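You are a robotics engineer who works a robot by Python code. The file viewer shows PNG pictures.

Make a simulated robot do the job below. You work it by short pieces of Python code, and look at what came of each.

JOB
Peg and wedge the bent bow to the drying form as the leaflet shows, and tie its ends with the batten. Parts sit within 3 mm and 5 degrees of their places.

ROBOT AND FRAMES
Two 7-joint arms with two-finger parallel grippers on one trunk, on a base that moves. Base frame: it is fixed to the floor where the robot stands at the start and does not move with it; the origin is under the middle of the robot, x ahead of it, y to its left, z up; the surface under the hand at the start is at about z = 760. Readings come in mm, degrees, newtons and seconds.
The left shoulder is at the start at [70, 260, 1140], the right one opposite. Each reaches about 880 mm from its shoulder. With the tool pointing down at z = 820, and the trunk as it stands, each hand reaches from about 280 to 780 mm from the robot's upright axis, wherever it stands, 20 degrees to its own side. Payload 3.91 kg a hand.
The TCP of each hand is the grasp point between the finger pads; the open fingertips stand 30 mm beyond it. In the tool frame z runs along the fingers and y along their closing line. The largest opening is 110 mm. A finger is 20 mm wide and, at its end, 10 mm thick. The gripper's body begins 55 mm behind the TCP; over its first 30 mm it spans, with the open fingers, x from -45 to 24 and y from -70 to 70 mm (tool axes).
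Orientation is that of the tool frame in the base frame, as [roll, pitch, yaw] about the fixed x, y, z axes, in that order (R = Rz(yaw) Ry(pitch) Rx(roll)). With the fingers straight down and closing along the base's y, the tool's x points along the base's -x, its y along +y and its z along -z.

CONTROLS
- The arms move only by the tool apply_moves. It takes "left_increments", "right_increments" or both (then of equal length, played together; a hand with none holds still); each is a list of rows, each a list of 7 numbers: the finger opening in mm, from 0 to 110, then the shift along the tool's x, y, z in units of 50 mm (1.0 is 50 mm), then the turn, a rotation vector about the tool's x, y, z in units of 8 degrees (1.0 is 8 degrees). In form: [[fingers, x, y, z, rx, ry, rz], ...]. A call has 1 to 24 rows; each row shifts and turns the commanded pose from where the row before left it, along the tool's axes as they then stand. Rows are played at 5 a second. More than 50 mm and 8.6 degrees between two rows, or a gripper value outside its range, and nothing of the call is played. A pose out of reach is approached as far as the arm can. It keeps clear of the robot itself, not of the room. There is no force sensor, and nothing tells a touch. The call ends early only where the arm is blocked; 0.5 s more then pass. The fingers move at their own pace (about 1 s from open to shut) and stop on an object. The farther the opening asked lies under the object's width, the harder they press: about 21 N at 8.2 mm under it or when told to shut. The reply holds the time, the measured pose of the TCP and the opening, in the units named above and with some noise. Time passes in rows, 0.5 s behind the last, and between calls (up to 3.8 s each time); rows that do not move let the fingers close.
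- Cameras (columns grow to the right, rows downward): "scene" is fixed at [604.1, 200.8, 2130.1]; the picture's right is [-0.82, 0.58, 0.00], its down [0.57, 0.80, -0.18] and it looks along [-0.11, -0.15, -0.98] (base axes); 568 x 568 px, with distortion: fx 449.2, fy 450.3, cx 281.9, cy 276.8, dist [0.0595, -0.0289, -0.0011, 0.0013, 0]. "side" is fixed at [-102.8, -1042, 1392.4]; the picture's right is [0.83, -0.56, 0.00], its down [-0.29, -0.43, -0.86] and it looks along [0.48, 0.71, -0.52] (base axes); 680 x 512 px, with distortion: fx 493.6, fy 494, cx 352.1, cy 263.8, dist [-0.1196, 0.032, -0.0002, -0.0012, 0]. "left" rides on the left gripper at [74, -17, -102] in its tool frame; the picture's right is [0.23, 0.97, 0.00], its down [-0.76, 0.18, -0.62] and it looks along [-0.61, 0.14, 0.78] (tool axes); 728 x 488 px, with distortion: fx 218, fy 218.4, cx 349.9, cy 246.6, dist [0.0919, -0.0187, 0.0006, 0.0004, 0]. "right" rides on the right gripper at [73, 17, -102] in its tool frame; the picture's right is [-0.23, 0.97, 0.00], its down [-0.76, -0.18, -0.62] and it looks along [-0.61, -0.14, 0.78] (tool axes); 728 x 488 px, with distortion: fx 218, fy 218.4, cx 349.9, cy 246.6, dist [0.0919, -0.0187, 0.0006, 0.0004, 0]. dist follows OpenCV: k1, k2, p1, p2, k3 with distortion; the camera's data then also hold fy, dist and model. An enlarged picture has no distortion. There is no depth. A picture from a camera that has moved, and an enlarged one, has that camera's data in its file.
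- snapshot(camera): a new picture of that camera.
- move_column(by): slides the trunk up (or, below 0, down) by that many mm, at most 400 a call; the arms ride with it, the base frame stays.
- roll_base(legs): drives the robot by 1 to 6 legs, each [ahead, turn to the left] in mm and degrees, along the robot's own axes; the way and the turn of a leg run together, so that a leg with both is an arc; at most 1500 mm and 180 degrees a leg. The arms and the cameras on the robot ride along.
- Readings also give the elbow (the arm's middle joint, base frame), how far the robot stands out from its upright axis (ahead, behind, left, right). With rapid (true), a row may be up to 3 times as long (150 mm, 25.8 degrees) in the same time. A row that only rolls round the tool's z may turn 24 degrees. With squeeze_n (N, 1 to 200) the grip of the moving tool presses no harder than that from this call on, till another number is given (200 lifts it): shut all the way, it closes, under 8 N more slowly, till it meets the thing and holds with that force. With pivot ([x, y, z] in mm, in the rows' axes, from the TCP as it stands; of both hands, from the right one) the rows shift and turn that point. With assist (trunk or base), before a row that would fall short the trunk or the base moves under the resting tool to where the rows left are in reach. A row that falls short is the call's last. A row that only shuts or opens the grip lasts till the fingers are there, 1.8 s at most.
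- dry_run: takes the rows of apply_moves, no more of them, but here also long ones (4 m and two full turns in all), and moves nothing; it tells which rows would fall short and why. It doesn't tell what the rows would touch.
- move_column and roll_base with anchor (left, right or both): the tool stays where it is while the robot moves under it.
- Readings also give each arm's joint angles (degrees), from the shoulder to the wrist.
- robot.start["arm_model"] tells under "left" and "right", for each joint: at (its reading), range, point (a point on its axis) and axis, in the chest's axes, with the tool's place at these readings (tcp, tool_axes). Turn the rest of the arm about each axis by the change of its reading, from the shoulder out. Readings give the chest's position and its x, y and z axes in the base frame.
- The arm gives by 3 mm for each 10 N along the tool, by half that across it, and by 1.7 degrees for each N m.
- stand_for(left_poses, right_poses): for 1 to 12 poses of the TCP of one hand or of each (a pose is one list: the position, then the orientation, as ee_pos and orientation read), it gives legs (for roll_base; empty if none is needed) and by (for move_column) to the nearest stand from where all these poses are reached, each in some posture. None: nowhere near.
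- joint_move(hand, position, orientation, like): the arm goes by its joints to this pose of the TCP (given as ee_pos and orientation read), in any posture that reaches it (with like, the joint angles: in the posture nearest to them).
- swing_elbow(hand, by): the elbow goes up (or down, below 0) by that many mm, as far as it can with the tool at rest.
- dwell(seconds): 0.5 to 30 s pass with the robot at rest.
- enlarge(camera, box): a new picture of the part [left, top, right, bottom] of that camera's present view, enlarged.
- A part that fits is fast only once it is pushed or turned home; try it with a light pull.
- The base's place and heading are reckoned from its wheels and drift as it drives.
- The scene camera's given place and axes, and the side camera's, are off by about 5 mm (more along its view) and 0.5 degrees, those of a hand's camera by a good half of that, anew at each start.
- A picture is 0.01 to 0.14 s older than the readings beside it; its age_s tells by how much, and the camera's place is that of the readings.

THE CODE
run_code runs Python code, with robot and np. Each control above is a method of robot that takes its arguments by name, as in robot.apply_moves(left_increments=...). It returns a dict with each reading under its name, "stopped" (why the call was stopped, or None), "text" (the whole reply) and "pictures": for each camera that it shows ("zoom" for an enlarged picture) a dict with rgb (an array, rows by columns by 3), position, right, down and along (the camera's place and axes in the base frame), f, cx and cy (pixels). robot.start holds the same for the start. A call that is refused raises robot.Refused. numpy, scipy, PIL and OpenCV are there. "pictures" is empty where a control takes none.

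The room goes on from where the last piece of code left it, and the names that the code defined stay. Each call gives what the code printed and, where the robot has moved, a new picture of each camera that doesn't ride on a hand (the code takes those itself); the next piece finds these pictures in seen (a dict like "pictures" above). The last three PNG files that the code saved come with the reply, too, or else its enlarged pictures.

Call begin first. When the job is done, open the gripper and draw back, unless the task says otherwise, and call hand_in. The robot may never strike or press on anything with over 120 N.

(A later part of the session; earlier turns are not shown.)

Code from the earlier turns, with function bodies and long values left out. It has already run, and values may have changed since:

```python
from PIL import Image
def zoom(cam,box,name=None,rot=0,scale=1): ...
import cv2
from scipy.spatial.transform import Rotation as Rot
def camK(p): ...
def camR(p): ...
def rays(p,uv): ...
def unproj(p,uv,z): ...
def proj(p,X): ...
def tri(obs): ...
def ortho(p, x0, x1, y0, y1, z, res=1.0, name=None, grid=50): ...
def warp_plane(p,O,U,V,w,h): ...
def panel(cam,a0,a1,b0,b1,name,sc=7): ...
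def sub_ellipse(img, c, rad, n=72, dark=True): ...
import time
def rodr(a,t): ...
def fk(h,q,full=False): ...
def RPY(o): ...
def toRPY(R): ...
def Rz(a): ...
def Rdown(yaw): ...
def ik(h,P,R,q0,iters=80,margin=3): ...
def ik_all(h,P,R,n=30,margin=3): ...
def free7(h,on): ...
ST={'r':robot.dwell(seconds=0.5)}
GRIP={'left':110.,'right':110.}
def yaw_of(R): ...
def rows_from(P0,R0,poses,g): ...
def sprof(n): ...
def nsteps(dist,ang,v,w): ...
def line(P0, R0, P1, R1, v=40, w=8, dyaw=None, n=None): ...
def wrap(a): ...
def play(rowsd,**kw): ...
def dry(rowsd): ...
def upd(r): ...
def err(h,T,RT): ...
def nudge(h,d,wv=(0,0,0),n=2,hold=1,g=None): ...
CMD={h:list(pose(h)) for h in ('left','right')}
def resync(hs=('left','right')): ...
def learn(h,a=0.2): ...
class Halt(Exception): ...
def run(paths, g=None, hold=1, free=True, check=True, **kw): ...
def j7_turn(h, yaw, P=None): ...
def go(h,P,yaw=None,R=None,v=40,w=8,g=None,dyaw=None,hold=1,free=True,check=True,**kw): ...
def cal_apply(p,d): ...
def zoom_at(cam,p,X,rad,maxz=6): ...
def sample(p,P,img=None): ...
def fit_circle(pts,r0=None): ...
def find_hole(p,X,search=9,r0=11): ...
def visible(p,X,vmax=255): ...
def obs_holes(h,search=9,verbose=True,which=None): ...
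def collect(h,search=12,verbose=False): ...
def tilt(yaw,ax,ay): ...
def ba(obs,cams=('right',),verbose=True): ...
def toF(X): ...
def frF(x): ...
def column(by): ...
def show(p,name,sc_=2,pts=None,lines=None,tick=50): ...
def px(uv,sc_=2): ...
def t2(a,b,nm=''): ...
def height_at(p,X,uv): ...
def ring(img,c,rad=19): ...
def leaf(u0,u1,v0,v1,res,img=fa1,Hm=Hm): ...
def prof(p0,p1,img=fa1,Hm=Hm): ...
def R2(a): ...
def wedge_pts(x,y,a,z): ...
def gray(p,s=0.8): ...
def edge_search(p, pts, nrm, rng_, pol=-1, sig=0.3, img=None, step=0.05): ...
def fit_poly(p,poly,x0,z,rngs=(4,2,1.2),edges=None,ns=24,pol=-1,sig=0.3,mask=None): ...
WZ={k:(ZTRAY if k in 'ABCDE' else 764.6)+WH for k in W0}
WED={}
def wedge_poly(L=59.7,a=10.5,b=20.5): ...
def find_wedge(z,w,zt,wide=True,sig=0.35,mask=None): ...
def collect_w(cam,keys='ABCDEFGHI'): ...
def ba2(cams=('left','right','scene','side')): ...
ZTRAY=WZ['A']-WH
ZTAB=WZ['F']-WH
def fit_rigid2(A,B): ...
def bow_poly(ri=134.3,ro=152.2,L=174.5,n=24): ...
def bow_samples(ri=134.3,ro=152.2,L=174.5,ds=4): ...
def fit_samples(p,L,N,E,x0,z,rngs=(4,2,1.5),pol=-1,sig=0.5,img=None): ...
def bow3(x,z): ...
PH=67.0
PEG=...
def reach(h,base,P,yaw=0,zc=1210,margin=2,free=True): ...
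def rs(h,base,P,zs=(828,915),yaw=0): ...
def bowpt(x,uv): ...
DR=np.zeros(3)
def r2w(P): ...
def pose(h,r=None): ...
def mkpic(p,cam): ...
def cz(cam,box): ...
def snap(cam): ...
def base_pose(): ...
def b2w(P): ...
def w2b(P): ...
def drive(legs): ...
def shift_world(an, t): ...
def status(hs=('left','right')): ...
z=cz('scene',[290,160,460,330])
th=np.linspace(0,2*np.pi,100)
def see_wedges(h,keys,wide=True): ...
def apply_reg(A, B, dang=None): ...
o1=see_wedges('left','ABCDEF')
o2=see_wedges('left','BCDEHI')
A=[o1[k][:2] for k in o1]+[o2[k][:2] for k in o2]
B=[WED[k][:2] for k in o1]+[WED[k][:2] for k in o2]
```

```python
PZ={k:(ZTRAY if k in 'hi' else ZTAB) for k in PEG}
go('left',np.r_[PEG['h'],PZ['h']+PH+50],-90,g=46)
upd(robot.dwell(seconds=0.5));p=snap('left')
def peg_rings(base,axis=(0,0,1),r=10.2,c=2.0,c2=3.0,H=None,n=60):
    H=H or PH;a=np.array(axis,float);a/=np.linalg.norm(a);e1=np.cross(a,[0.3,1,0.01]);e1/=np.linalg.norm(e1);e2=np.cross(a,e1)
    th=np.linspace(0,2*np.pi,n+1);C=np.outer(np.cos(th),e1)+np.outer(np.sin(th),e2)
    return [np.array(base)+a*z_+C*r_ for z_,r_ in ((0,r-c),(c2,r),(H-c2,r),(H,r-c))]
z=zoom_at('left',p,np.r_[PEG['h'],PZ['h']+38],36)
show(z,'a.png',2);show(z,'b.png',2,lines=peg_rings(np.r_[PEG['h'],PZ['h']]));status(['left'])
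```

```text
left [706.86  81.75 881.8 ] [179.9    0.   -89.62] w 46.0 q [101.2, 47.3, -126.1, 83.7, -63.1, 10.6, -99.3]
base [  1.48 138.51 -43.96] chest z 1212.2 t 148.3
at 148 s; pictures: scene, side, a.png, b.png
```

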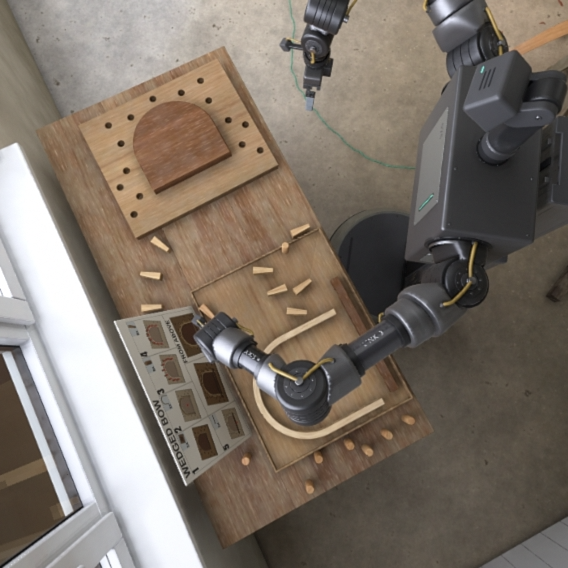

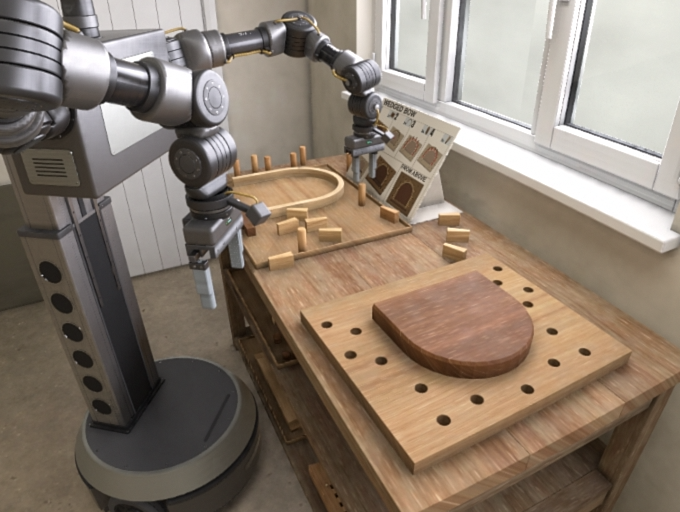

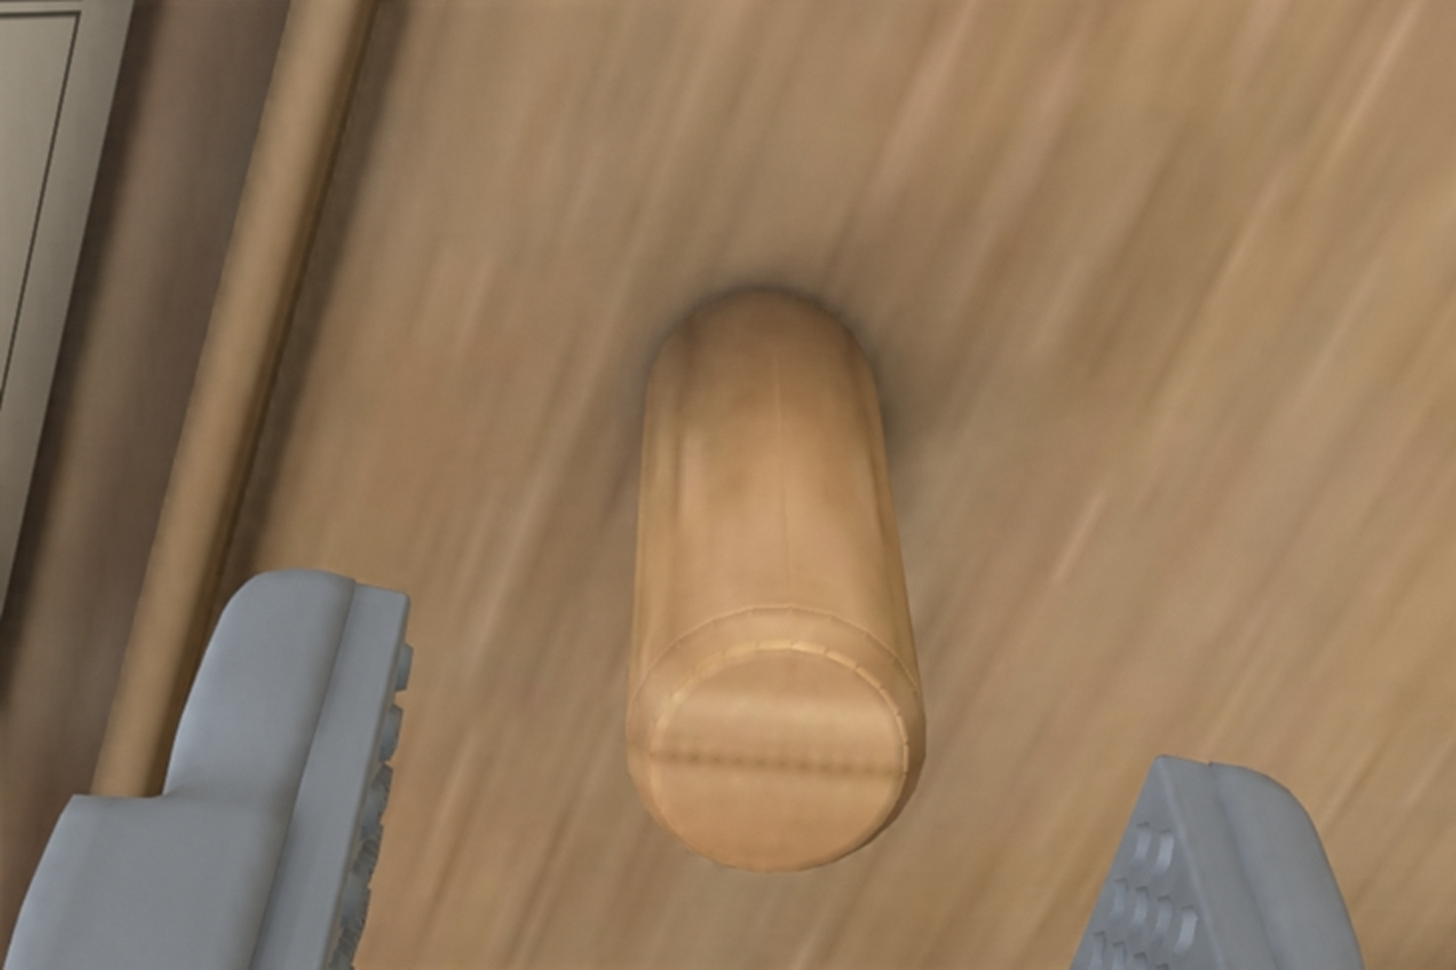

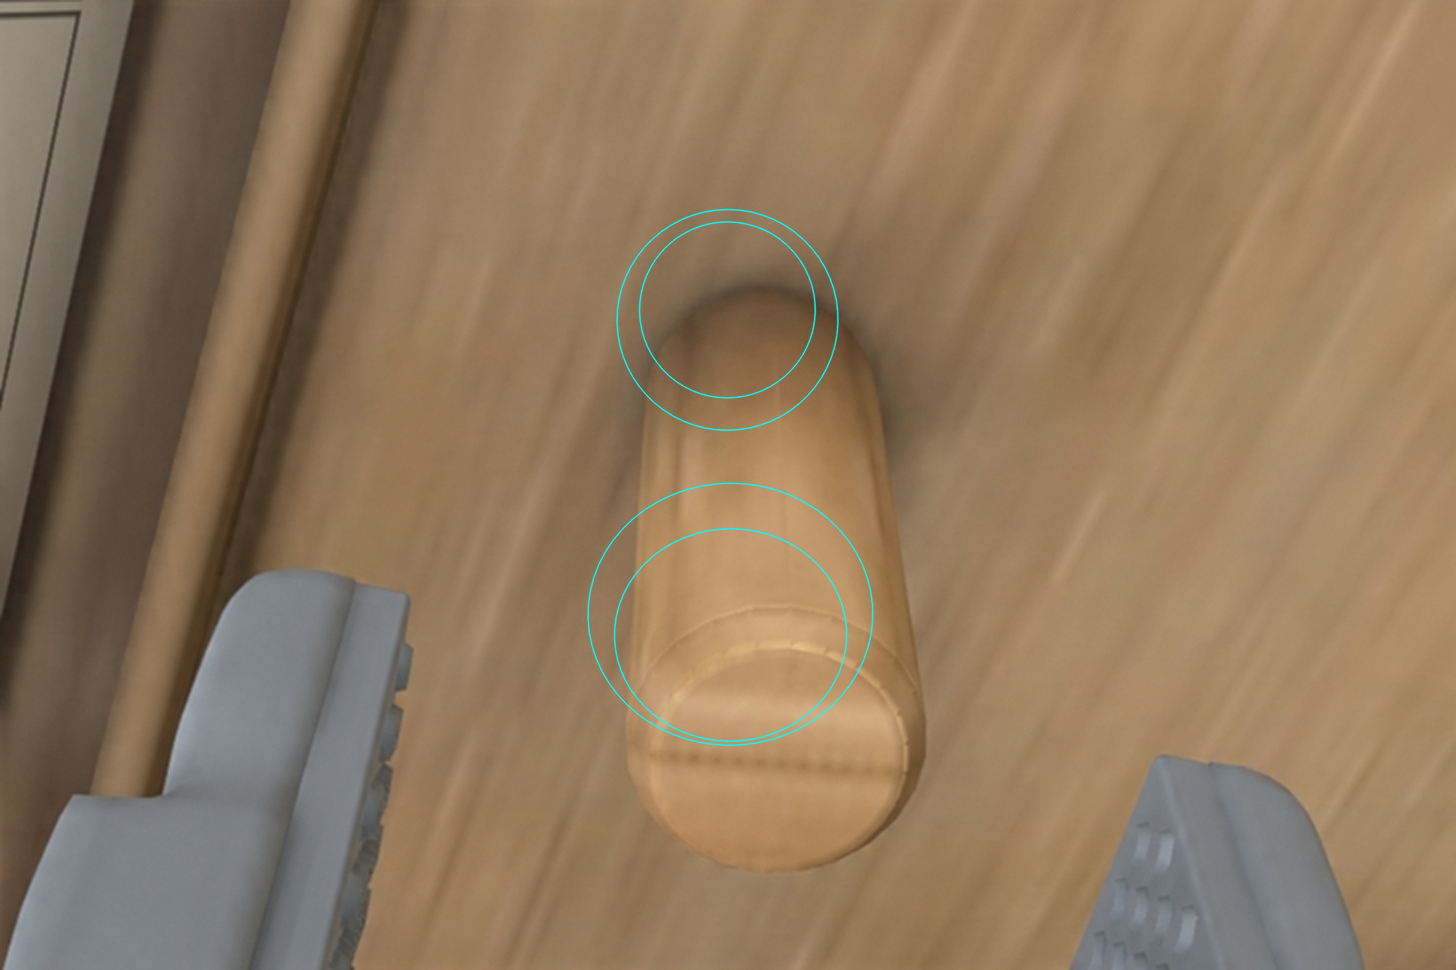

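```python
from scipy.optimize import minimize
def grads(p,s):
    if ('gr',s) not in p:
        lab=cv2.cvtColor(p['rgb'].astype(np.float32)/255,cv2.COLOR_RGB2Lab)*np.array([1,1.6,1.6],np.float32)
        lab=cv2.GaussianBlur(lab,(0,0),s)
        p[('gr',s)]=(cv2.Sobel(lab,cv2.CV_32F,1,0,ksize=3)/8*s,cv2.Sobel(lab,cv2.CV_32F,0,1,ksize=3)/8*s)
    return p[('gr',s)]
def fproj(p,X):
    c=(X-p['position'])@np.array([p['right'],p['down'],p['along']]).T
    return np.c_[p['f']*c[:,0]/c[:,2]+p['cx'],p['f']*c[:,1]/c[:,2]+p['cy']]
def resample(poly,n):
    poly=np.r_[poly,poly[:1]];d=np.r_[0,np.cumsum(np.linalg.norm(np.diff(poly,axis=0),axis=1))];s=np.linspace(0,d[-1],n,endpoint=False)
    P=np.c_[np.interp(s,d,poly[:,0]),np.interp(s,d,poly[:,1])];T=np.roll(P,-1,0)-np.roll(P,1,0);T/=np.linalg.norm(T,axis=1)[:,None]+1e-9
    return P,np.c_[T[:,1],-T[:,0]]
def edge_val(p,P,N,s,cap):
    gx,gy=grads(p,s);u=P[:,0].astype(np.float32)[None];v=P[:,1].astype(np.float32)[None]
    def bil(im):
        x0=np.floor(P[:,0]).astype(int);y0=np.floor(P[:,1]).astype(int);ok=(x0>=0)&(y0>=0)&(x0<im.shape[1]-1)&(y0<im.shape[0]-1)
        fx=(P[:,0]-x0)[:,None];fy=(P[:,1]-y0)[:,None];x0=np.clip(x0,0,im.shape[1]-2);y0=np.clip(y0,0,im.shape[0]-2)
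        return (im[y0,x0]*(1-fx)*(1-fy)+im[y0,x0+1]*fx*(1-fy)+im[y0+1,x0]*(1-fx)*fy+im[y0+1,x0+1]*fx*fy)*ok[:,None]
    a=bil(gx);b=bil(gy);dn=np.linalg.norm(a*N[:,:1]+b*N[:,1:],axis=1);dt=np.linalg.norm(-a*N[:,1:]+b*N[:,:1],axis=1)
    e=np.maximum(dn-dt,0);return e/(e+cap)
PEGD=dict(r=10.3,c=1.8,c2=3.0)
def peg_outline(p,base,axis=(0,0,1),H=None,n=140,**kw):
    d=dict(PEGD);d.update(kw)
    uv=fproj(p,np.vstack(peg_rings(base,axis,H=H,n=32,**d)))
    hull=uv[cv2.convexHull(uv.astype(np.float32),returnPoints=False)[:,0]]
    return resample(hull,n)
def peg_score(p,base,s,axis=(0,0,1),H=None,**kw):
    P,N=peg_outline(p,base,axis,H,**kw);return edge_val(p,P,N,s,1.5).mean()
def find_peg(p,xy,z0,rad=10):
    best=[];st=1.0
    for dx in np.arange(-rad,rad+.1,st):
        for dy in np.arange(-rad,rad+.1,st):
            best.append((peg_score(p,(xy[0]+dx,xy[1]+dy,z0),3.0),xy[0]+dx,xy[1]+dy))
    best.sort(reverse=True);res=[]
    for b in best[:4]:
        x=np.array(b[1:])
        for s in (2.0,1.0):
            r=minimize(lambda x:-peg_score(p,(x[0],x[1],z0),s),x,method='Nelder-Mead',options=dict(xatol=0.02,fatol=1e-4,initial_simplex=x+np.array([[0,0],[.4,0],[0,.4]])));x=r.x
        res.append((-r.fun,x))
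    res.sort(key=lambda a:-a[0]);return res[0][1],res[0][0]
t0=time.time();x,s=find_peg(z,PEG['h'],PZ['h'],12);print(x,s,time.time()-t0)
x0=np.r_[x,PZ['h'],PH,10.3,1.8,3.0]
for s_ in (2.0,1.0):
    r=minimize(lambda v:-peg_score(z,v[:3],s_,H=v[3],r=v[4],c=v[5],c2=v[6])+0.002*(v[2]-PZ['h'])**2,x0,method='Nelder-Mead',options=dict(xatol=0.01,fatol=1e-5,maxfev=3000,initial_simplex=np.r_[[x0],x0+np.diag([.5,.5,.5,1,.2,.3,.5])]));x0=r.x;print(x0,r.fun)
show(z,'b.png',2,lines=peg_rings(x0[:3],H=x0[3],r=x0[4],c=x0[5],c2=x0[6]));
```

```text
[702.01  91.79] 0.4475344344505032 0.9278640747070312
[701.75  92.47 766.8   66.53  10.52   2.28   3.88] -0.5950880696923139
[701.81  92.15 766.81  66.99  10.57   2.26   4.15] -0.4840179514000016
at 148 s; pictures: b.png
```

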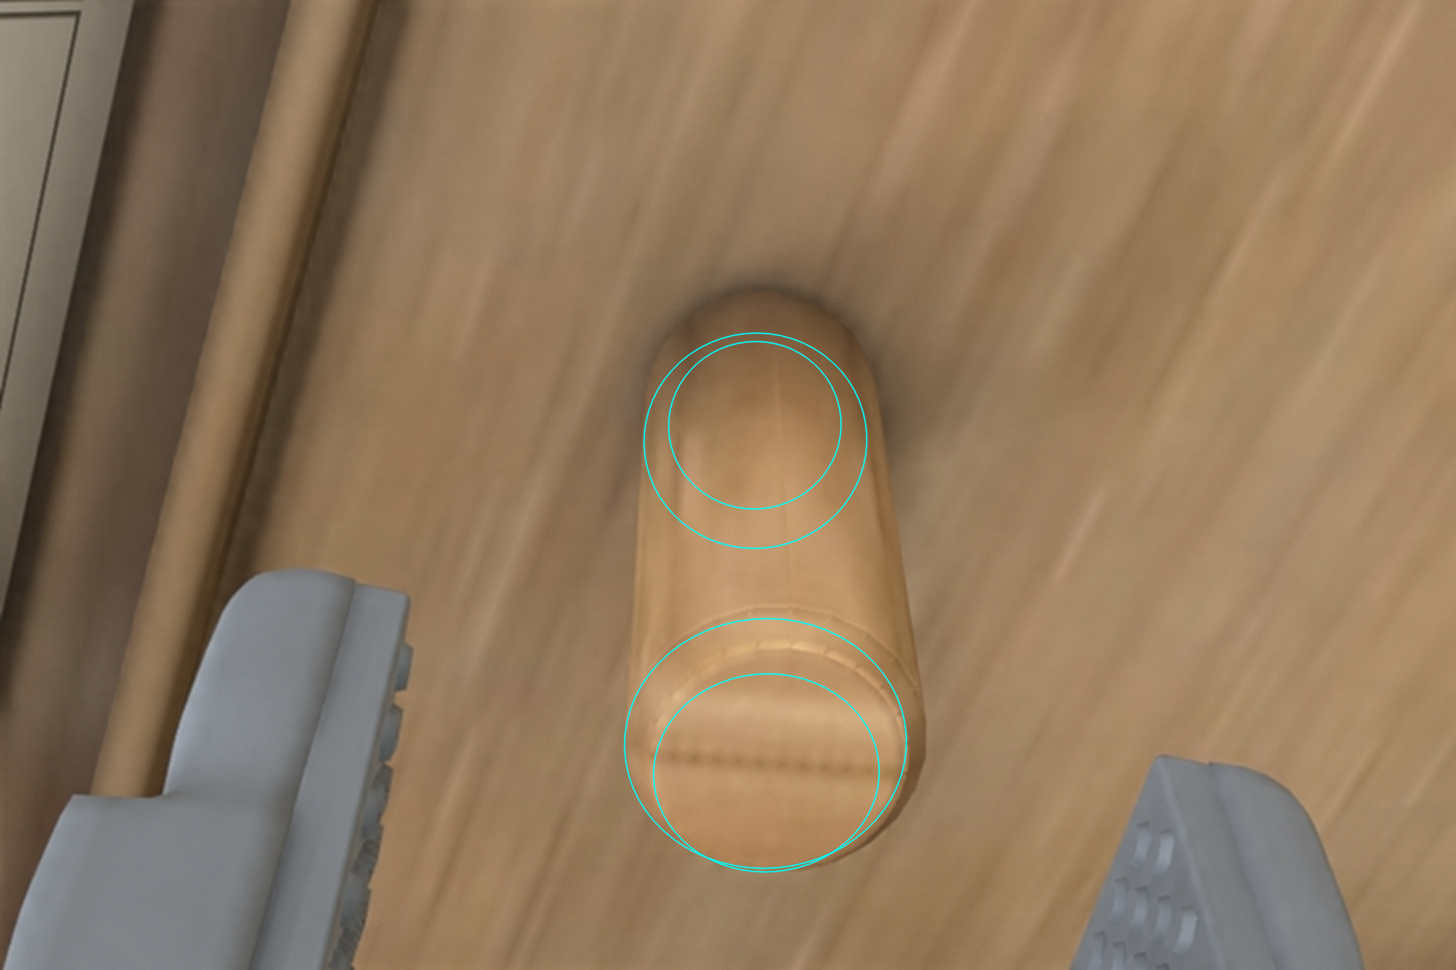

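```python
sd=snap('side');zs=zoom_at('side',sd,np.r_[PEG['h'],800],50)
best=None
for r0 in (10.7,11.0):
  for H0_ in (66,69,72):
    for y0 in (87,89):
        x0=np.array([701.3,y0,766.8,H0_,r0,1.6,3.0])
        for s_ in (2.5,1.2):
            r=minimize(lambda v:-peg_score(z,v[:3],s_,H=v[3],r=v[4],c=v[5],c2=v[6])+0.002*(v[2]-PZ['h'])**2,x0,method='Nelder-Mead',options=dict(xatol=0.02,fatol=1e-4,maxfev=600,initial_simplex=np.r_[[x0],x0+np.diag([.5,.5,.5,1,.2,.3,.5])]));x0=r.x
        print(x0,round(r.fun,3))
        if best is None or r.fun<best[0]:best=(r.fun,x0)
x0=best[1]
show(z,'a.png',2,lines=peg_rings(x0[:3],H=x0[3],r=x0[4],c=x0[5],c2=x0[6]));show(zs,'b.png',2,lines=peg_rings(x0[:3],H=x0[3],r=x0[4],c=x0[5],c2=x0[6]));
```

```text
[702.2   88.22 766.88  64.26  10.85   1.57   3.11] -0.504
[701.71  89.74 766.94  67.66  11.07   1.84   1.35] -0.661
[702.05  88.56 766.89  70.46  10.88   1.15   1.87] -0.658
[702.11  88.35 766.97  71.24  10.86   1.44   2.34] -0.658
[702.16  88.19 766.79  72.34  10.83   3.36   2.96] -0.658
[702.11  88.36 766.86  71.4   10.86   1.99   2.42] -0.658
[702.21  88.19 766.85  64.47  10.84   1.63   3.22] -0.504
[701.74  89.61 766.7   68.7   11.06   1.18   2.01] -0.661
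[702.03  88.63 766.77  70.36  10.89   1.1    1.79] -0.658
[701.81  89.38 766.73  69.71  11.02   1.64   2.52] -0.661
[702.12  88.32 766.79  71.75  10.85   1.61   2.61] -0.659
[701.9   89.1  766.82  70.82  10.98   1.97   3.24] -0.661
at 148 s; pictures: a.png, b.png
```

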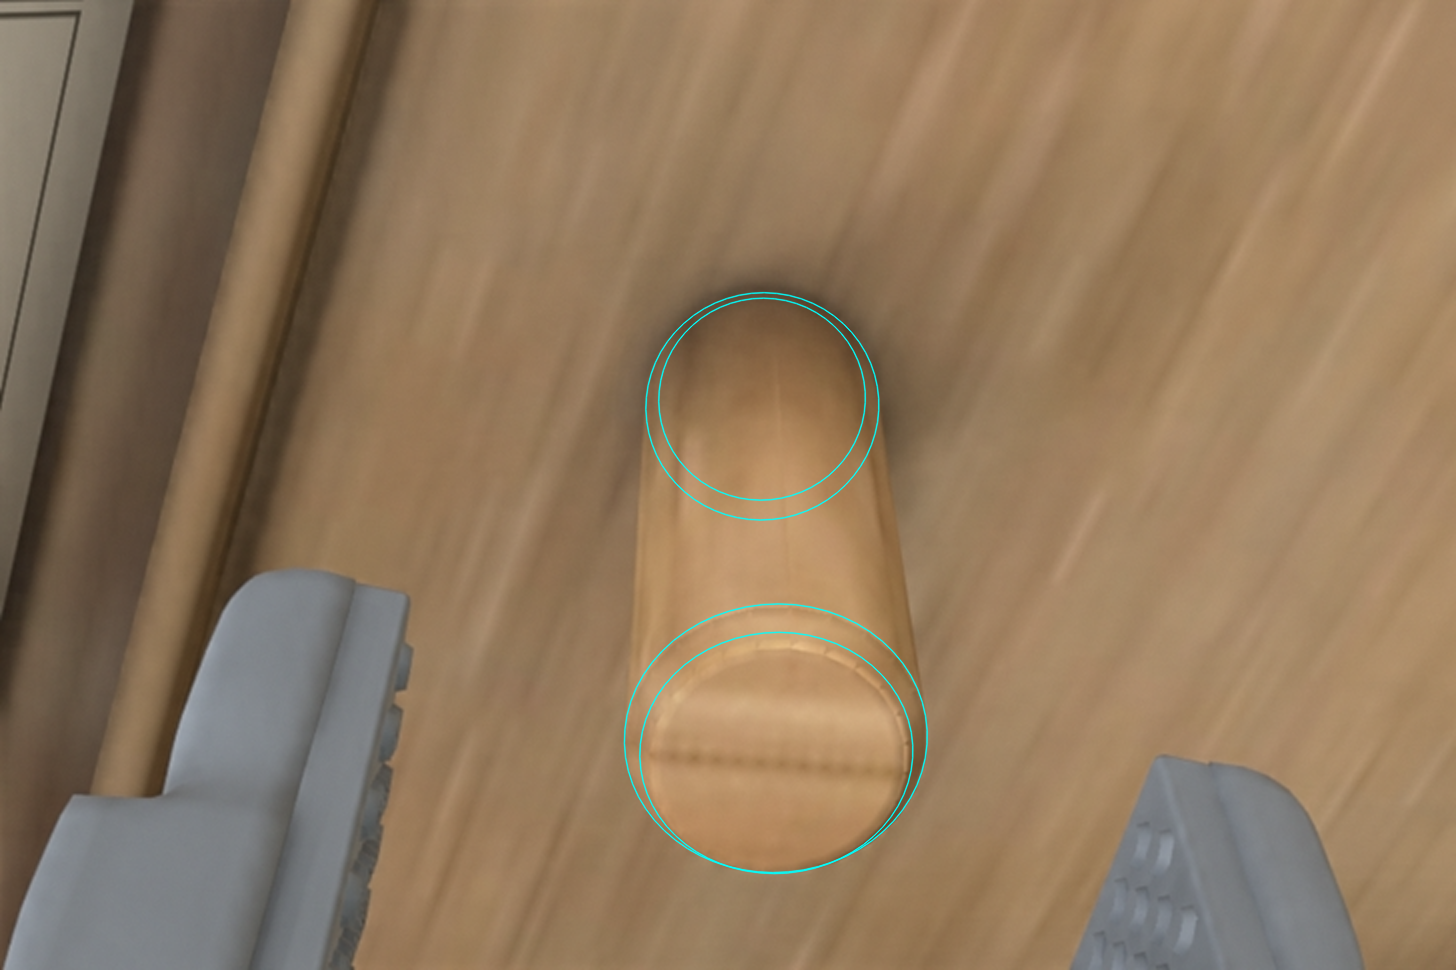

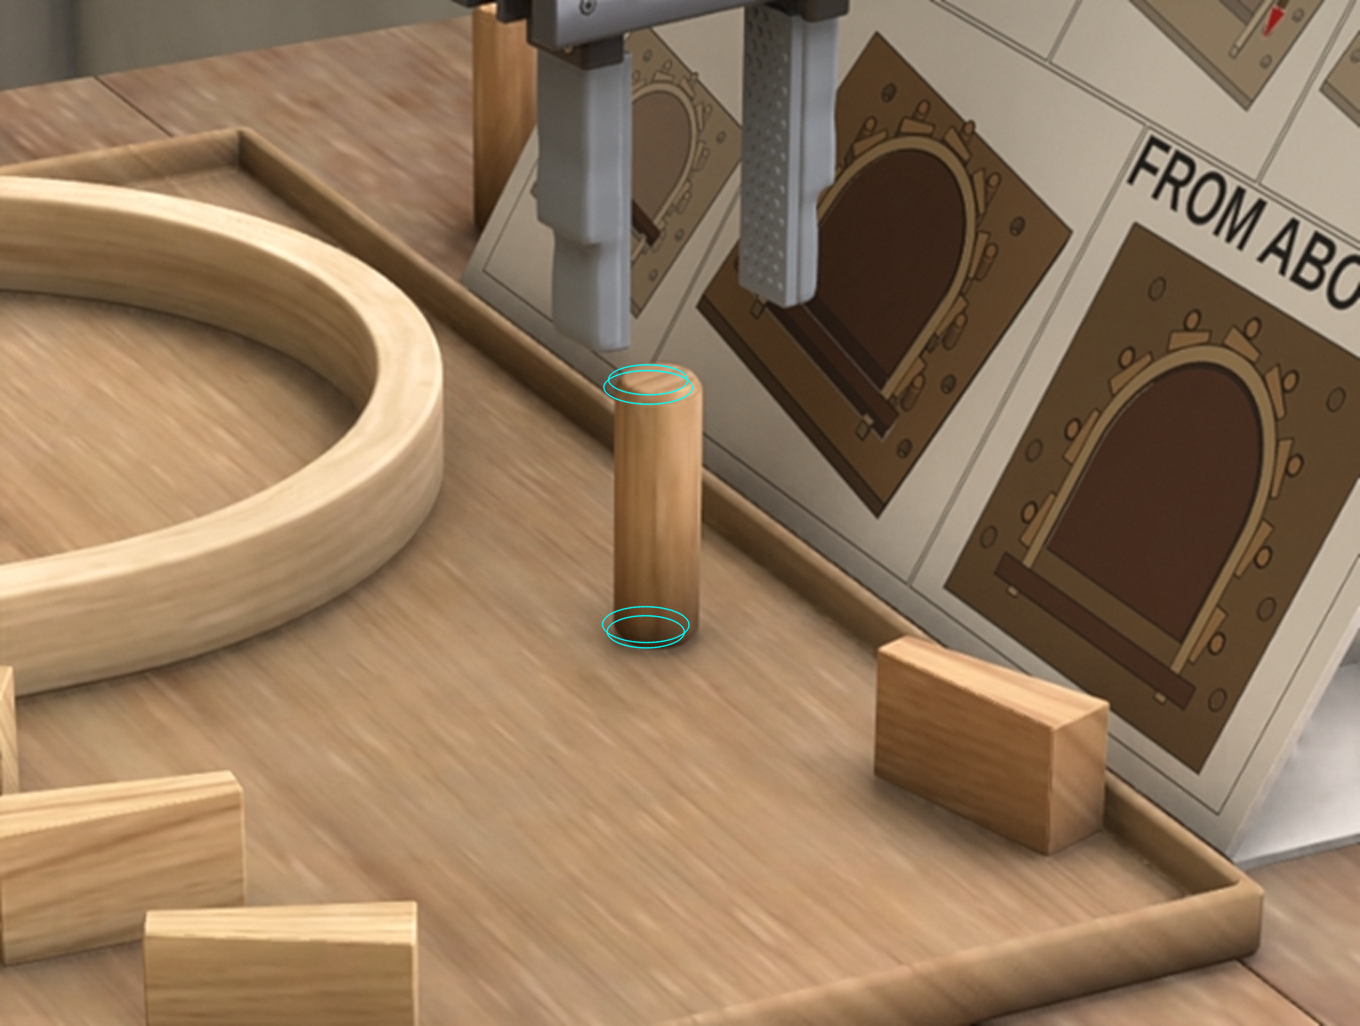

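```python
sc=snap('scene')
def fit_peg_multi(ps,xy,z0,free=True):
    best=None
    g=[(sum(peg_score(p,(xy[0]+dx,xy[1]+dy,z0),2.0) for p in ps),xy[0]+dx,xy[1]+dy) for dx in np.arange(-7,7.1,1) for dy in np.arange(-7,7.1,1)]
    g.sort(reverse=True)
    for b in g[:2]:
        x0=np.array([b[1],b[2],z0,PH,PEGD['r']])
        for s_ in (1.5,0.8):
            r=minimize(lambda v:-sum(peg_score(p,v[:3],s_,H=v[3],r=v[4]) for p in ps)+0.004*(v[2]-z0)**2,x0,method='Nelder-Mead',options=dict(xatol=0.02,fatol=1e-4,maxfev=600,initial_simplex=np.r_[[x0],x0+np.diag([.5,.5,.5,1,.2])]));x0=r.x
        if best is None or r.fun<best[0]:best=(r.fun,x0)
    return best
PEGD.update(r=10.8,c=1.9,c2=2.8);PH=69.
PEG['h']=np.array([703.,87])
for k in 'abcdefgi':
    X=np.r_[PEG[k],PZ[k]+35];ps=[zoom_at('side',sd,X,50),zoom_at('scene',sc,X,50)]
    f,x=fit_peg_multi(ps,PEG[k],PZ[k]);print(k,x,round(f,2),'top',x[2]+x[3]);PEG[k]=x[:2]
for y0 in (87,):
    f,x=fit_peg_multi([zs,z],PEG['h'],PZ['h']);print('h',x,f)
show(ps[0],'a.png',1.5,lines=peg_rings(np.r_[PEG['i'],PZ['i']],**PEGD));
```

```text
a [410.58 539.45 761.62  67.31  10.81] -0.87 top 828.9323686673068
b [484.89 535.17 762.09  66.64  10.89] -1.29 top 828.7248009247407
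c [554.95 538.52 764.31  64.97  10.99] -1.48 top 829.2862313790292
d [587.58 496.89 761.26  67.81  10.85] -1.33 top 829.0749422162253
e [678.62 475.32 763.    65.89  10.98] -1.38 top 828.8941493335499
f [742.66 523.04 761.2   68.05  10.91] -1.48 top 829.2499681271205
g [845.42 364.78 761.29  66.6   11.11] -1.03 top 827.8972101242352
i [410.09 -67.64 767.41  69.06  10.85] -1.3 top 836.4641027775647
h [702.68  86.57 766.68  71.03  10.68] -1.1436142737256285
at 148 s; pictures: a.png
```

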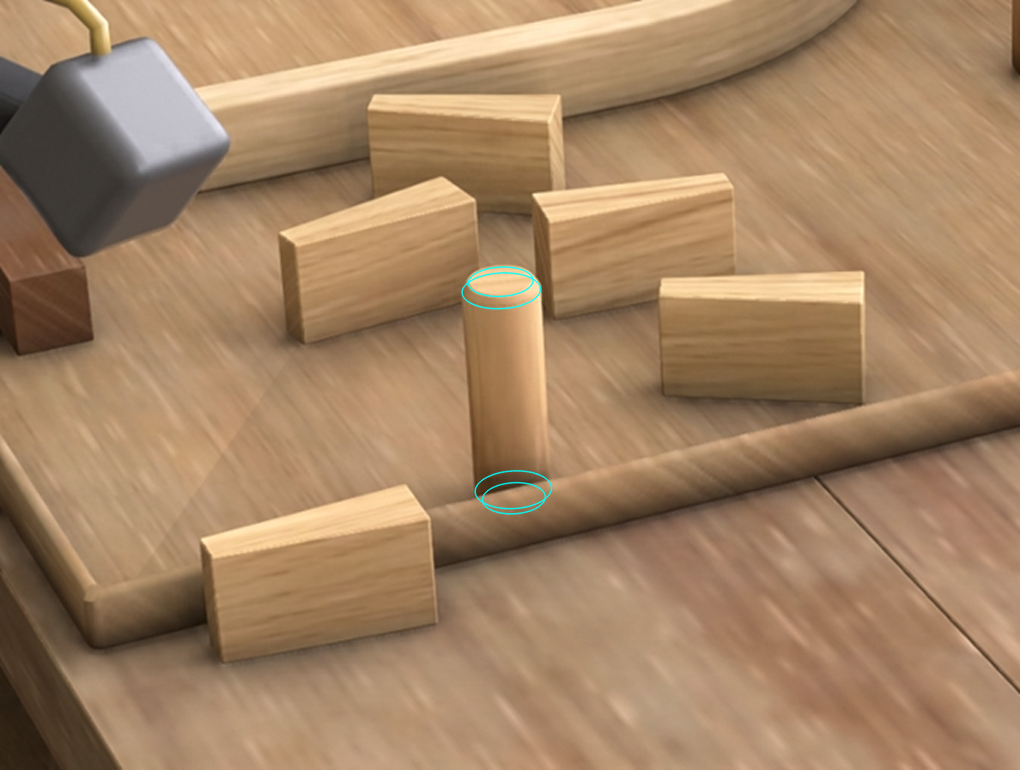

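```python
PH=69.7;PEGD.update(r=10.8,c=1.9,c2=2.8)
def to_tool(p,X): P,R=p['tcp'];return (np.array(X)-P)@R
def on_tool_plane(p,uv,axis,val):
    P,R=p['tcp'];o=(p['position']-P)@R;v=rays(p,uv)@R;t=(val-o[axis])/v[:,axis];return o+v*t[:,None]
print(on_tool_plane(z,px([(408,596),(1160,757),(355,580),(1210,763)]),2,30),ST['r']['left_gripper_width'])
print(on_tool_plane(z,px([(408,596),(1160,757)]),0,10))
def look_peg(h,xy,z0,rad=8,name=None):
    upd(robot.dwell(seconds=0.5));p=snap(h);z=zoom_at(h,p,np.r_[xy,z0+38],38);x,s=find_peg(z,xy,z0,rad)
    if name: show(z,name,1.3,lines=peg_rings(np.r_[x,z0],**PEGD))
    return x,s,z
print(look_peg('left',PEG['h'],PZ['h'])[:2])
for y in (-170,90):
    go('left',np.r_[PEG['h'],PZ['h']+PH+50],y,dyaw=(y-yaw_of(CMD['left'][1]))%360 if y==90 else None)
    print(y,look_peg('left',PEG['h'],PZ['h'],name='a.png')[:2]);status(['left'])
    if y==-170: break
```

```text
[[  6.66 -22.25  30.  ]
 [  6.58  26.56  30.  ]
 [  6.97 -25.56  30.  ]
 [  6.9   29.85  30.  ]] 46.0
[[ 10.   -22.02  23.26]
 [ 10.    24.24  23.12]]
(array([701.89,  89.17]), np.float64(0.5403880793825341))
-170 (array([704.1 ,  88.79]), np.float64(0.6176951765129264))
left [703.77  87.45 887.  ] [-180.      0.   -169.92] w 46.0 q [110.2, 43.6, -143.8, 88.3, -50.8, 15.6, -172.7]
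base [  2.57 137.31 -43.96] chest z 1209.4 t 152.4
at 152 s; pictures: scene, side, a.png
```

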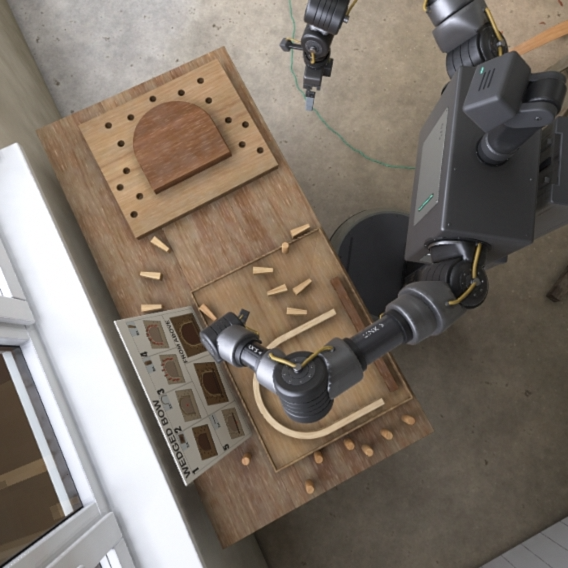

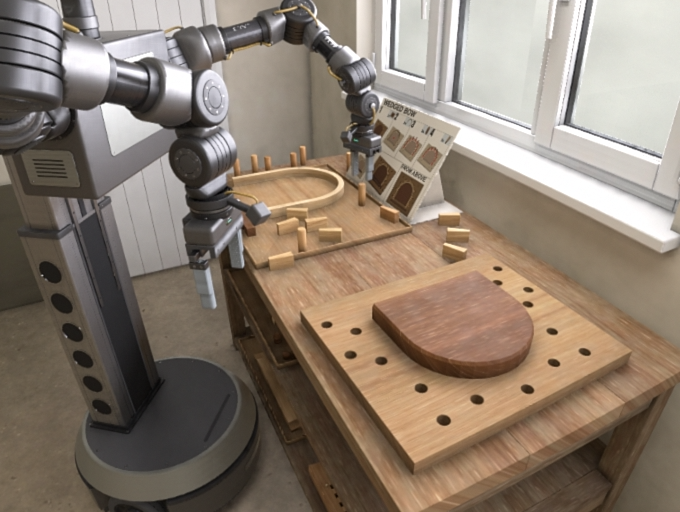

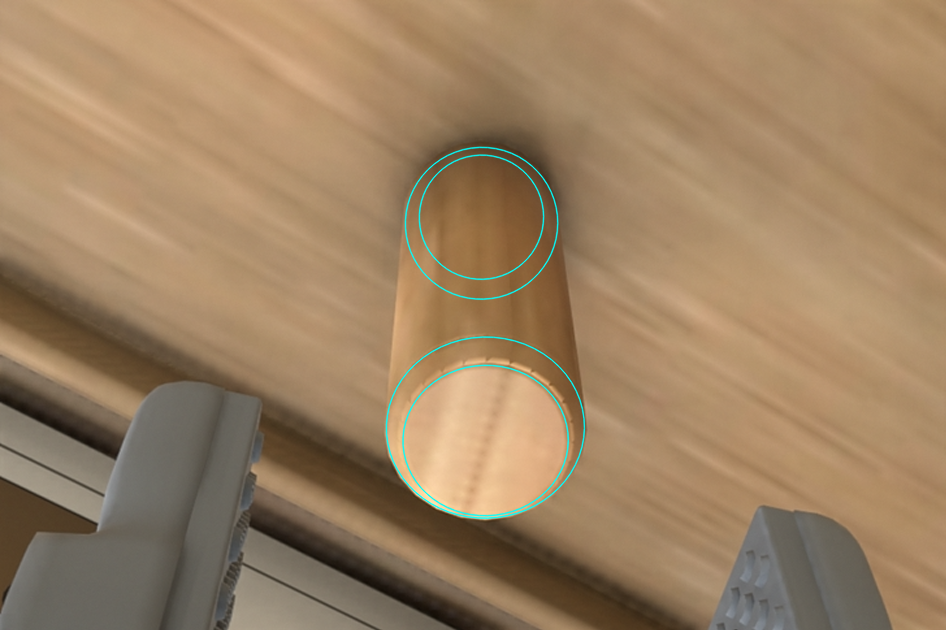

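```python
def grip(h,g,hold=2):
    GRIP[h]=float(g);r=play({h:[[float(g),0,0,0,0,0,0]]*hold});return ST['r'][h+'_gripper_width']
def settle(h,T,RT=None,tol=0.6,ztol=1.2,atol=0.5,n=8,verbose=False):
    T=np.array(T,float);RT=CMD[h][1] if RT is None else RT
    for i in range(n+1):
        e,w=err(h,T,RT)
        if verbose: print('  settle',e,w)
        if (np.linalg.norm(e[:2])<tol and abs(e[2])<ztol and np.abs(w).max()<atol) or i==n: break
        k=0.6
        Pn=CMD[h][0]+k*e;Rn=Rot.from_rotvec(0.5*w,degrees=True).as_matrix()@CMD[h][1]
        run({h:line(*CMD[h],Pn,Rn,n=2)},hold=2,free=False,check=False)
    return e,w
def down(h,z,v=15,**kw):
    P,R=CMD[h];return run({h:line(P,R,np.r_[P[:2],z],R,v=v)},**kw)
h='left';xy=np.array([703,87.5]);top=PZ['h']+PH
go(h,np.r_[xy,top+50],-90,g=46)
go(h,np.r_[xy,top],-90,v=15);status([h])
print(grip(h,12));zg=pose(h)[0][2];print('bottom rel tcp',zg-PZ['h']);status([h])
down(h,top+20,v=8);down(h,925,v=25);status([h])
p=snap(h);P,R=pose(h);B=P+R@np.array([0,0,zg-PZ['h']])
z=zoom_at(h,p,P+R@np.array([0,0,35]),42);show(z,'a.png',1.5,lines=peg_rings(B,-R[:,2],**PEGD));
```

```text
left [703.87  88.15 837.2 ] [-179.9     0.4   -90.12] w 46.0 q [92.2, 48.2, -119.3, 81.1, -63.2, 5.5, -102.3]
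base [  2.78 138.11 -43.96] chest z 1212.3 t 156.5
21.0
bottom rel tcp 69.60594852159431
left [703.07  88.36 836.4 ] [-180.      0.    -90.22] w 21.0 q [92.2, 48.6, -119.1, 81.6, -62.9, 5.2, -102.2]
base [  2.68 138.41 -43.96] chest z 1212.3 t 157.5
left [703.37  86.45 924.5 ] [-180.      0.    -90.22] w 21.0 q [102.1, 50.5, -117.7, 86.5, -72.2, 8.6, -100.6]
base [  2.18 138.21 -43.96] chest z 1217.6 t 159.6
at 160 s; pictures: scene, side, a.png
```

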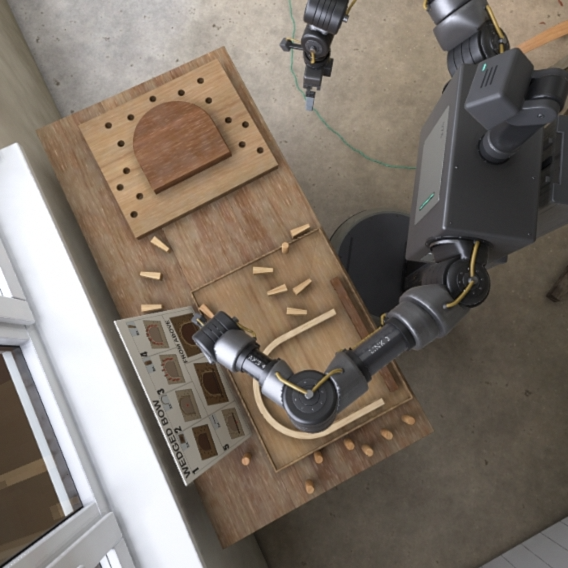

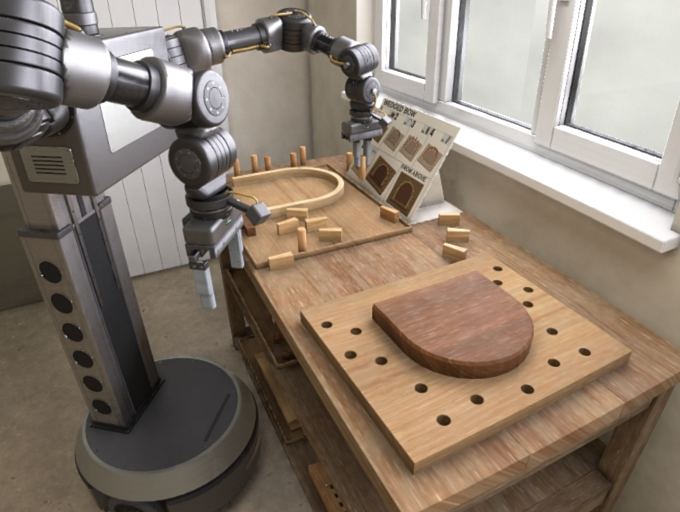

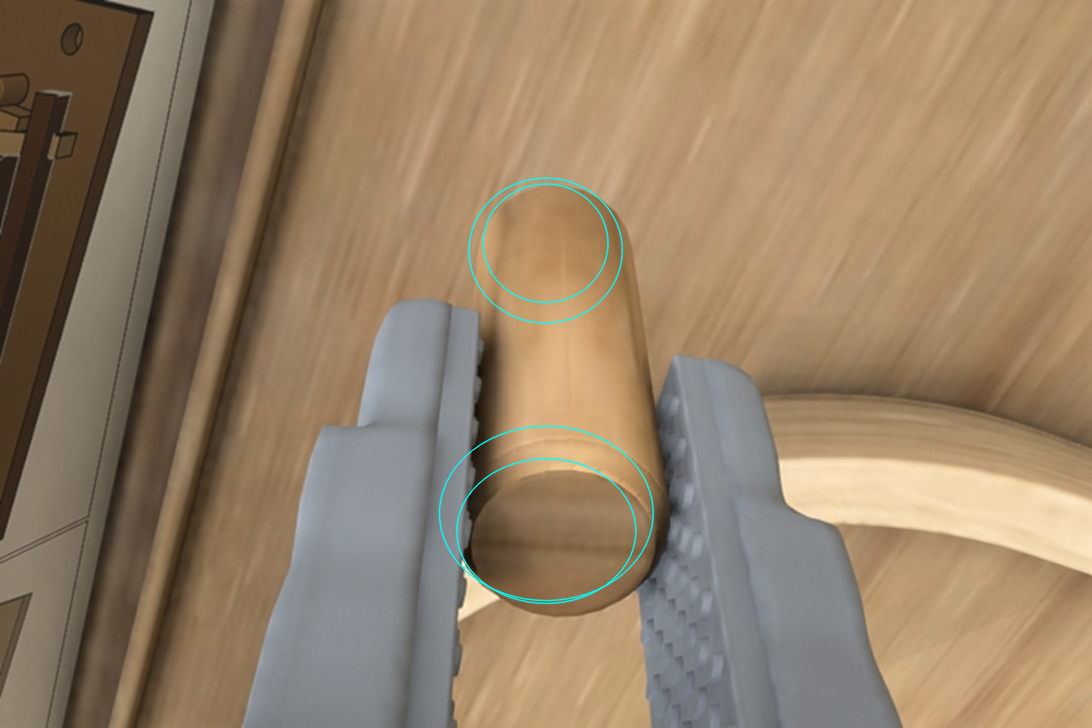

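```python
FO={'left':np.array([-0.8,1.6,0]),'right':np.zeros(3)}
def can(h,pts):
    # pts: list of (P,yaw), checked as one path
    poses=[];P,R=CMD[h]
    for Pn,y in pts:
        Rn=Rdown(y);seg=line(P,R,np.array(Pn,float),Rn,dyaw=wrap(y-yaw_of(R)),n=max(1,24//len(pts)));poses+=seg;P,R=seg[-1]
    return dry({h:rows_from(*CMD[h],poses,GRIP[h])})['text']
for xy in [(400,-165),(460,-165),(520,-165),(580,-170),(370,-228),(430,-228),(490,-228),(550,-228)]:
    print(xy,can('left',[((*xy,925),-70),((*xy,830),-70)])[:110])
```

```text
(400, -165) every row is in reach
(460, -165) every row is in reach
(520, -165) every row is in reach
(580, -170) every row is in reach
(370, -228) every row is in reach
(430, -228) every row is in reach
(490, -228) every row is in reach
(550, -228) every row is in reach
at 160 s; pictures: scene, side
```

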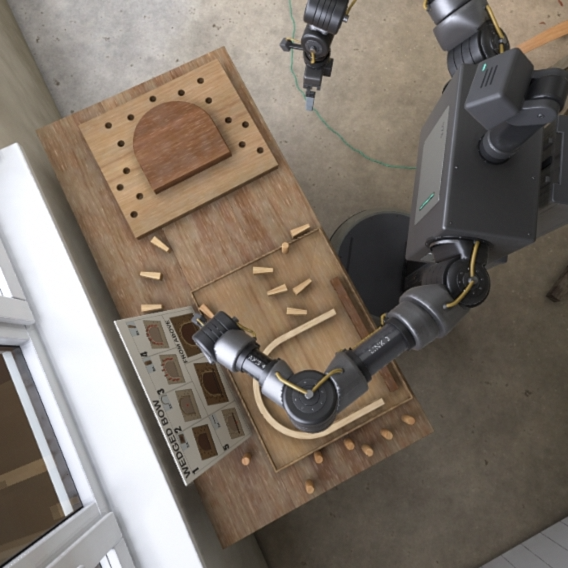

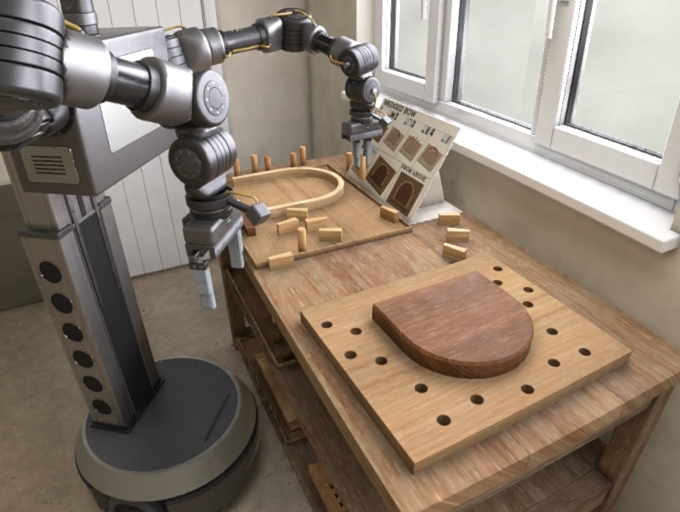

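```python
ZTAB=760.9
SPOT=[(550,-228),(490,-228),(430,-228),(370,-228),(580,-168),(520,-165),(460,-165),(400,-165)]
def put_peg(h,k,xy,dz,yaw=-45):
    go(h,np.r_[xy,925],yaw)
    down(h,ZTAB+dz+8,v=25)
    e=pose(h)[0][2]-CMD[h][0][2]
    down(h,ZTAB+dz-0.6-e*0.5,v=3,free=False,hold=2)
    P,R=pose(h);print('put',k,P,'gap',round(P[2]-dz-ZTAB,1),toRPY(R))
    grip(h,28,1);grip(h,44,1)
    PEG[k]=(P+R@FO[h])[:2];PZ[k]=ZTAB
    down(h,ZTAB+PH+50,v=20)
    x,s,z=look_peg(h,PEG[k],ZTAB,5);print('  stands at',x,x-PEG[k],round(s,2));PEG[k]=x
    return z
z=put_peg('left','h',SPOT[0],69.6);show(z,'a.png',1.2,lines=peg_rings(np.r_[PEG['h'],ZTAB],**PEGD));
```

```text
put h [ 551.32 -228.63  831.7 ] gap 1.2 [-179.9    -0.1   -44.92]
  stands at [ 552.23 -228.65] [2.61 0.55] 0.7
at 168 s; pictures: scene, side, a.png
```

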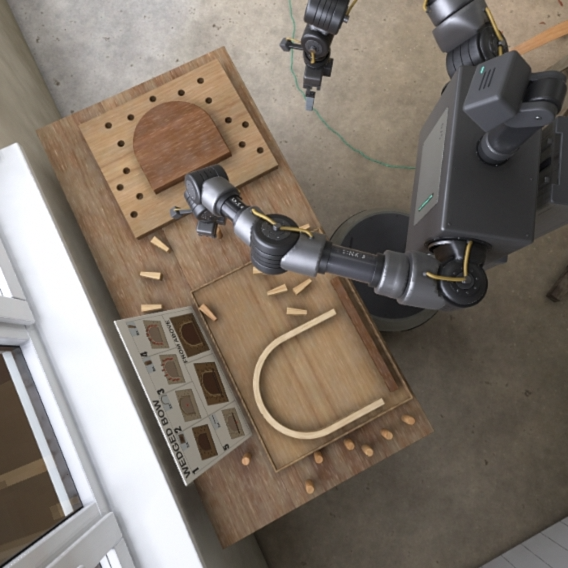

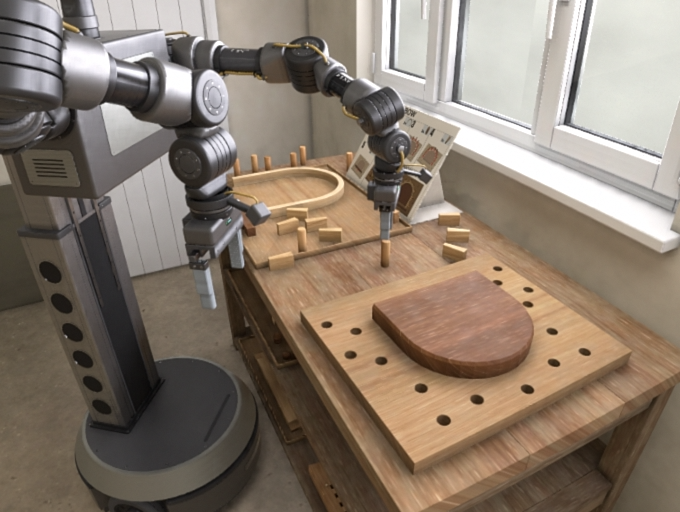

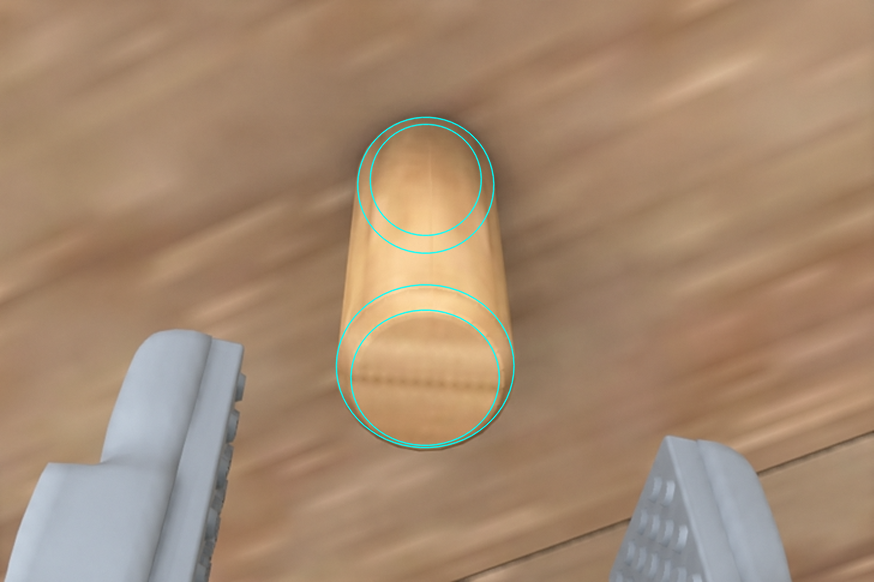

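```python
for k in 'abcdefg': PZ[k]=ZTAB
def pick_peg(h,k,yaw,tl=0,zup=925,rad=6,depth=30):
    R=tilt(yaw,0,tl);top=PZ[k]+PH
    def tcp_for(xy,z):
        off=R@(FO[h]+np.array([0,0,15]));return np.r_[xy-off[:2],z]
    if CMD[h][0][2]<top+48: down(h,top+50)
    go(h,tcp_for(PEG[k],top+52),R=R,g=44)
    x,s,z=look_peg(h,PEG[k],PZ[k],rad);print('pick',k,x,x-PEG[k],round(s,2))
    if s<0.42 or np.linalg.norm(x-PEG[k])>rad: show(z,'a.png',1.3,lines=peg_rings(np.r_[x,PZ[k]],**PEGD));raise Halt('peg unsure')
    PEG[k]=x
    go(h,tcp_for(x,top+30-depth),R=R,v=15)
    e,w=settle(h,tcp_for(x,top+30-depth),R,tol=1.0,ztol=1.5,n=3)
    w=grip(h,12);dz=pose(h)[0][2]-PZ[k];print('  grip',w,'err',e,'dz',round(dz,1))
    if not 19.5<w<22.5: raise Halt('grip width')
    down(h,CMD[h][0][2]+15,v=8);down(h,zup,v=30)
    return dz
def put_peg(h,k,xy,dz,yaw=-45,tl=0):
    R=tilt(yaw,0,tl)
    go(h,np.r_[xy,925],R=R)
    if not 19.5<ST['r'][h+'_gripper_width']<22.5: raise Halt('lost')
    down(h,ZTAB+dz+8,v=25)
    e=pose(h)[0][2]-CMD[h][0][2]
    down(h,ZTAB+dz-0.3-e*0.5,v=3,free=False,hold=2)
    P,R=pose(h);print('put',k,P,'gap',round(P[2]-dz-ZTAB,1))
    grip(h,28,1);grip(h,44,1)
    PEG[k]=(P+R@(FO[h]+np.array([0,0,15])))[:2];PZ[k]=ZTAB
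    down(h,ZTAB+PH+50,v=20)
    x,s,z=look_peg(h,PEG[k],ZTAB,5);print('  stands at',x,x-PEG[k],round(s,2))
    if s<0.42: show(z,'a.png',1.3,lines=peg_rings(np.r_[x,ZTAB],**PEGD));raise Halt('peg unsure')
    PEG[k]=x
    return z
for k,sp in zip('fed',SPOT[1:4]):
    down('left',900)
    dz=pick_peg('left',k,-52);z=put_peg('left',k,sp,dz)
show(z,'a.png',1,lines=peg_rings(np.r_[PEG[k],ZTAB],**PEGD));
```

```text
pick f [740.18 521.95] [-2.48 -1.09] 0.73
  grip 21.1 err [-0.14  0.33  1.2 ] dz 69.5
Traceback (most recent call last):
  File "code45", line 34, in <module>
    dz=pick_peg('left',k,-52);z=put_peg('left',k,sp,dz)
                                ~~~~~~~^^^^^^^^^^^^^^^^
  File "code45", line 19, in put_peg
    go(h,np.r_[xy,925],R=R)
    ~~^^^^^^^^^^^^^^^^^^^^^
  File "code16", line 42, in go
    return run({h:line(P0,R0,P,R,v,w,dyaw)},g=g,hold=hold,free=free,check=check,**kw)
  File "code16", line 23, in run
    if 'every row is in reach' not in d['text']: raise Halt(d['text'])
                                                 ^^^^^^^^^^^^^^^^^^^^^
Halt: left hand would fall short: row 16, 17, 18, 19, 20, 21, 22 (row 16: joint 1, 2 at its end (1 is at the shoulder); short by 38.0 mm and 0.0 degrees; another posture of the arm reaches the last pose; with assist the robot looks for a place from which the rows are in reach)
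at 183 s; pictures: scene, side, 461_zoom.png
```

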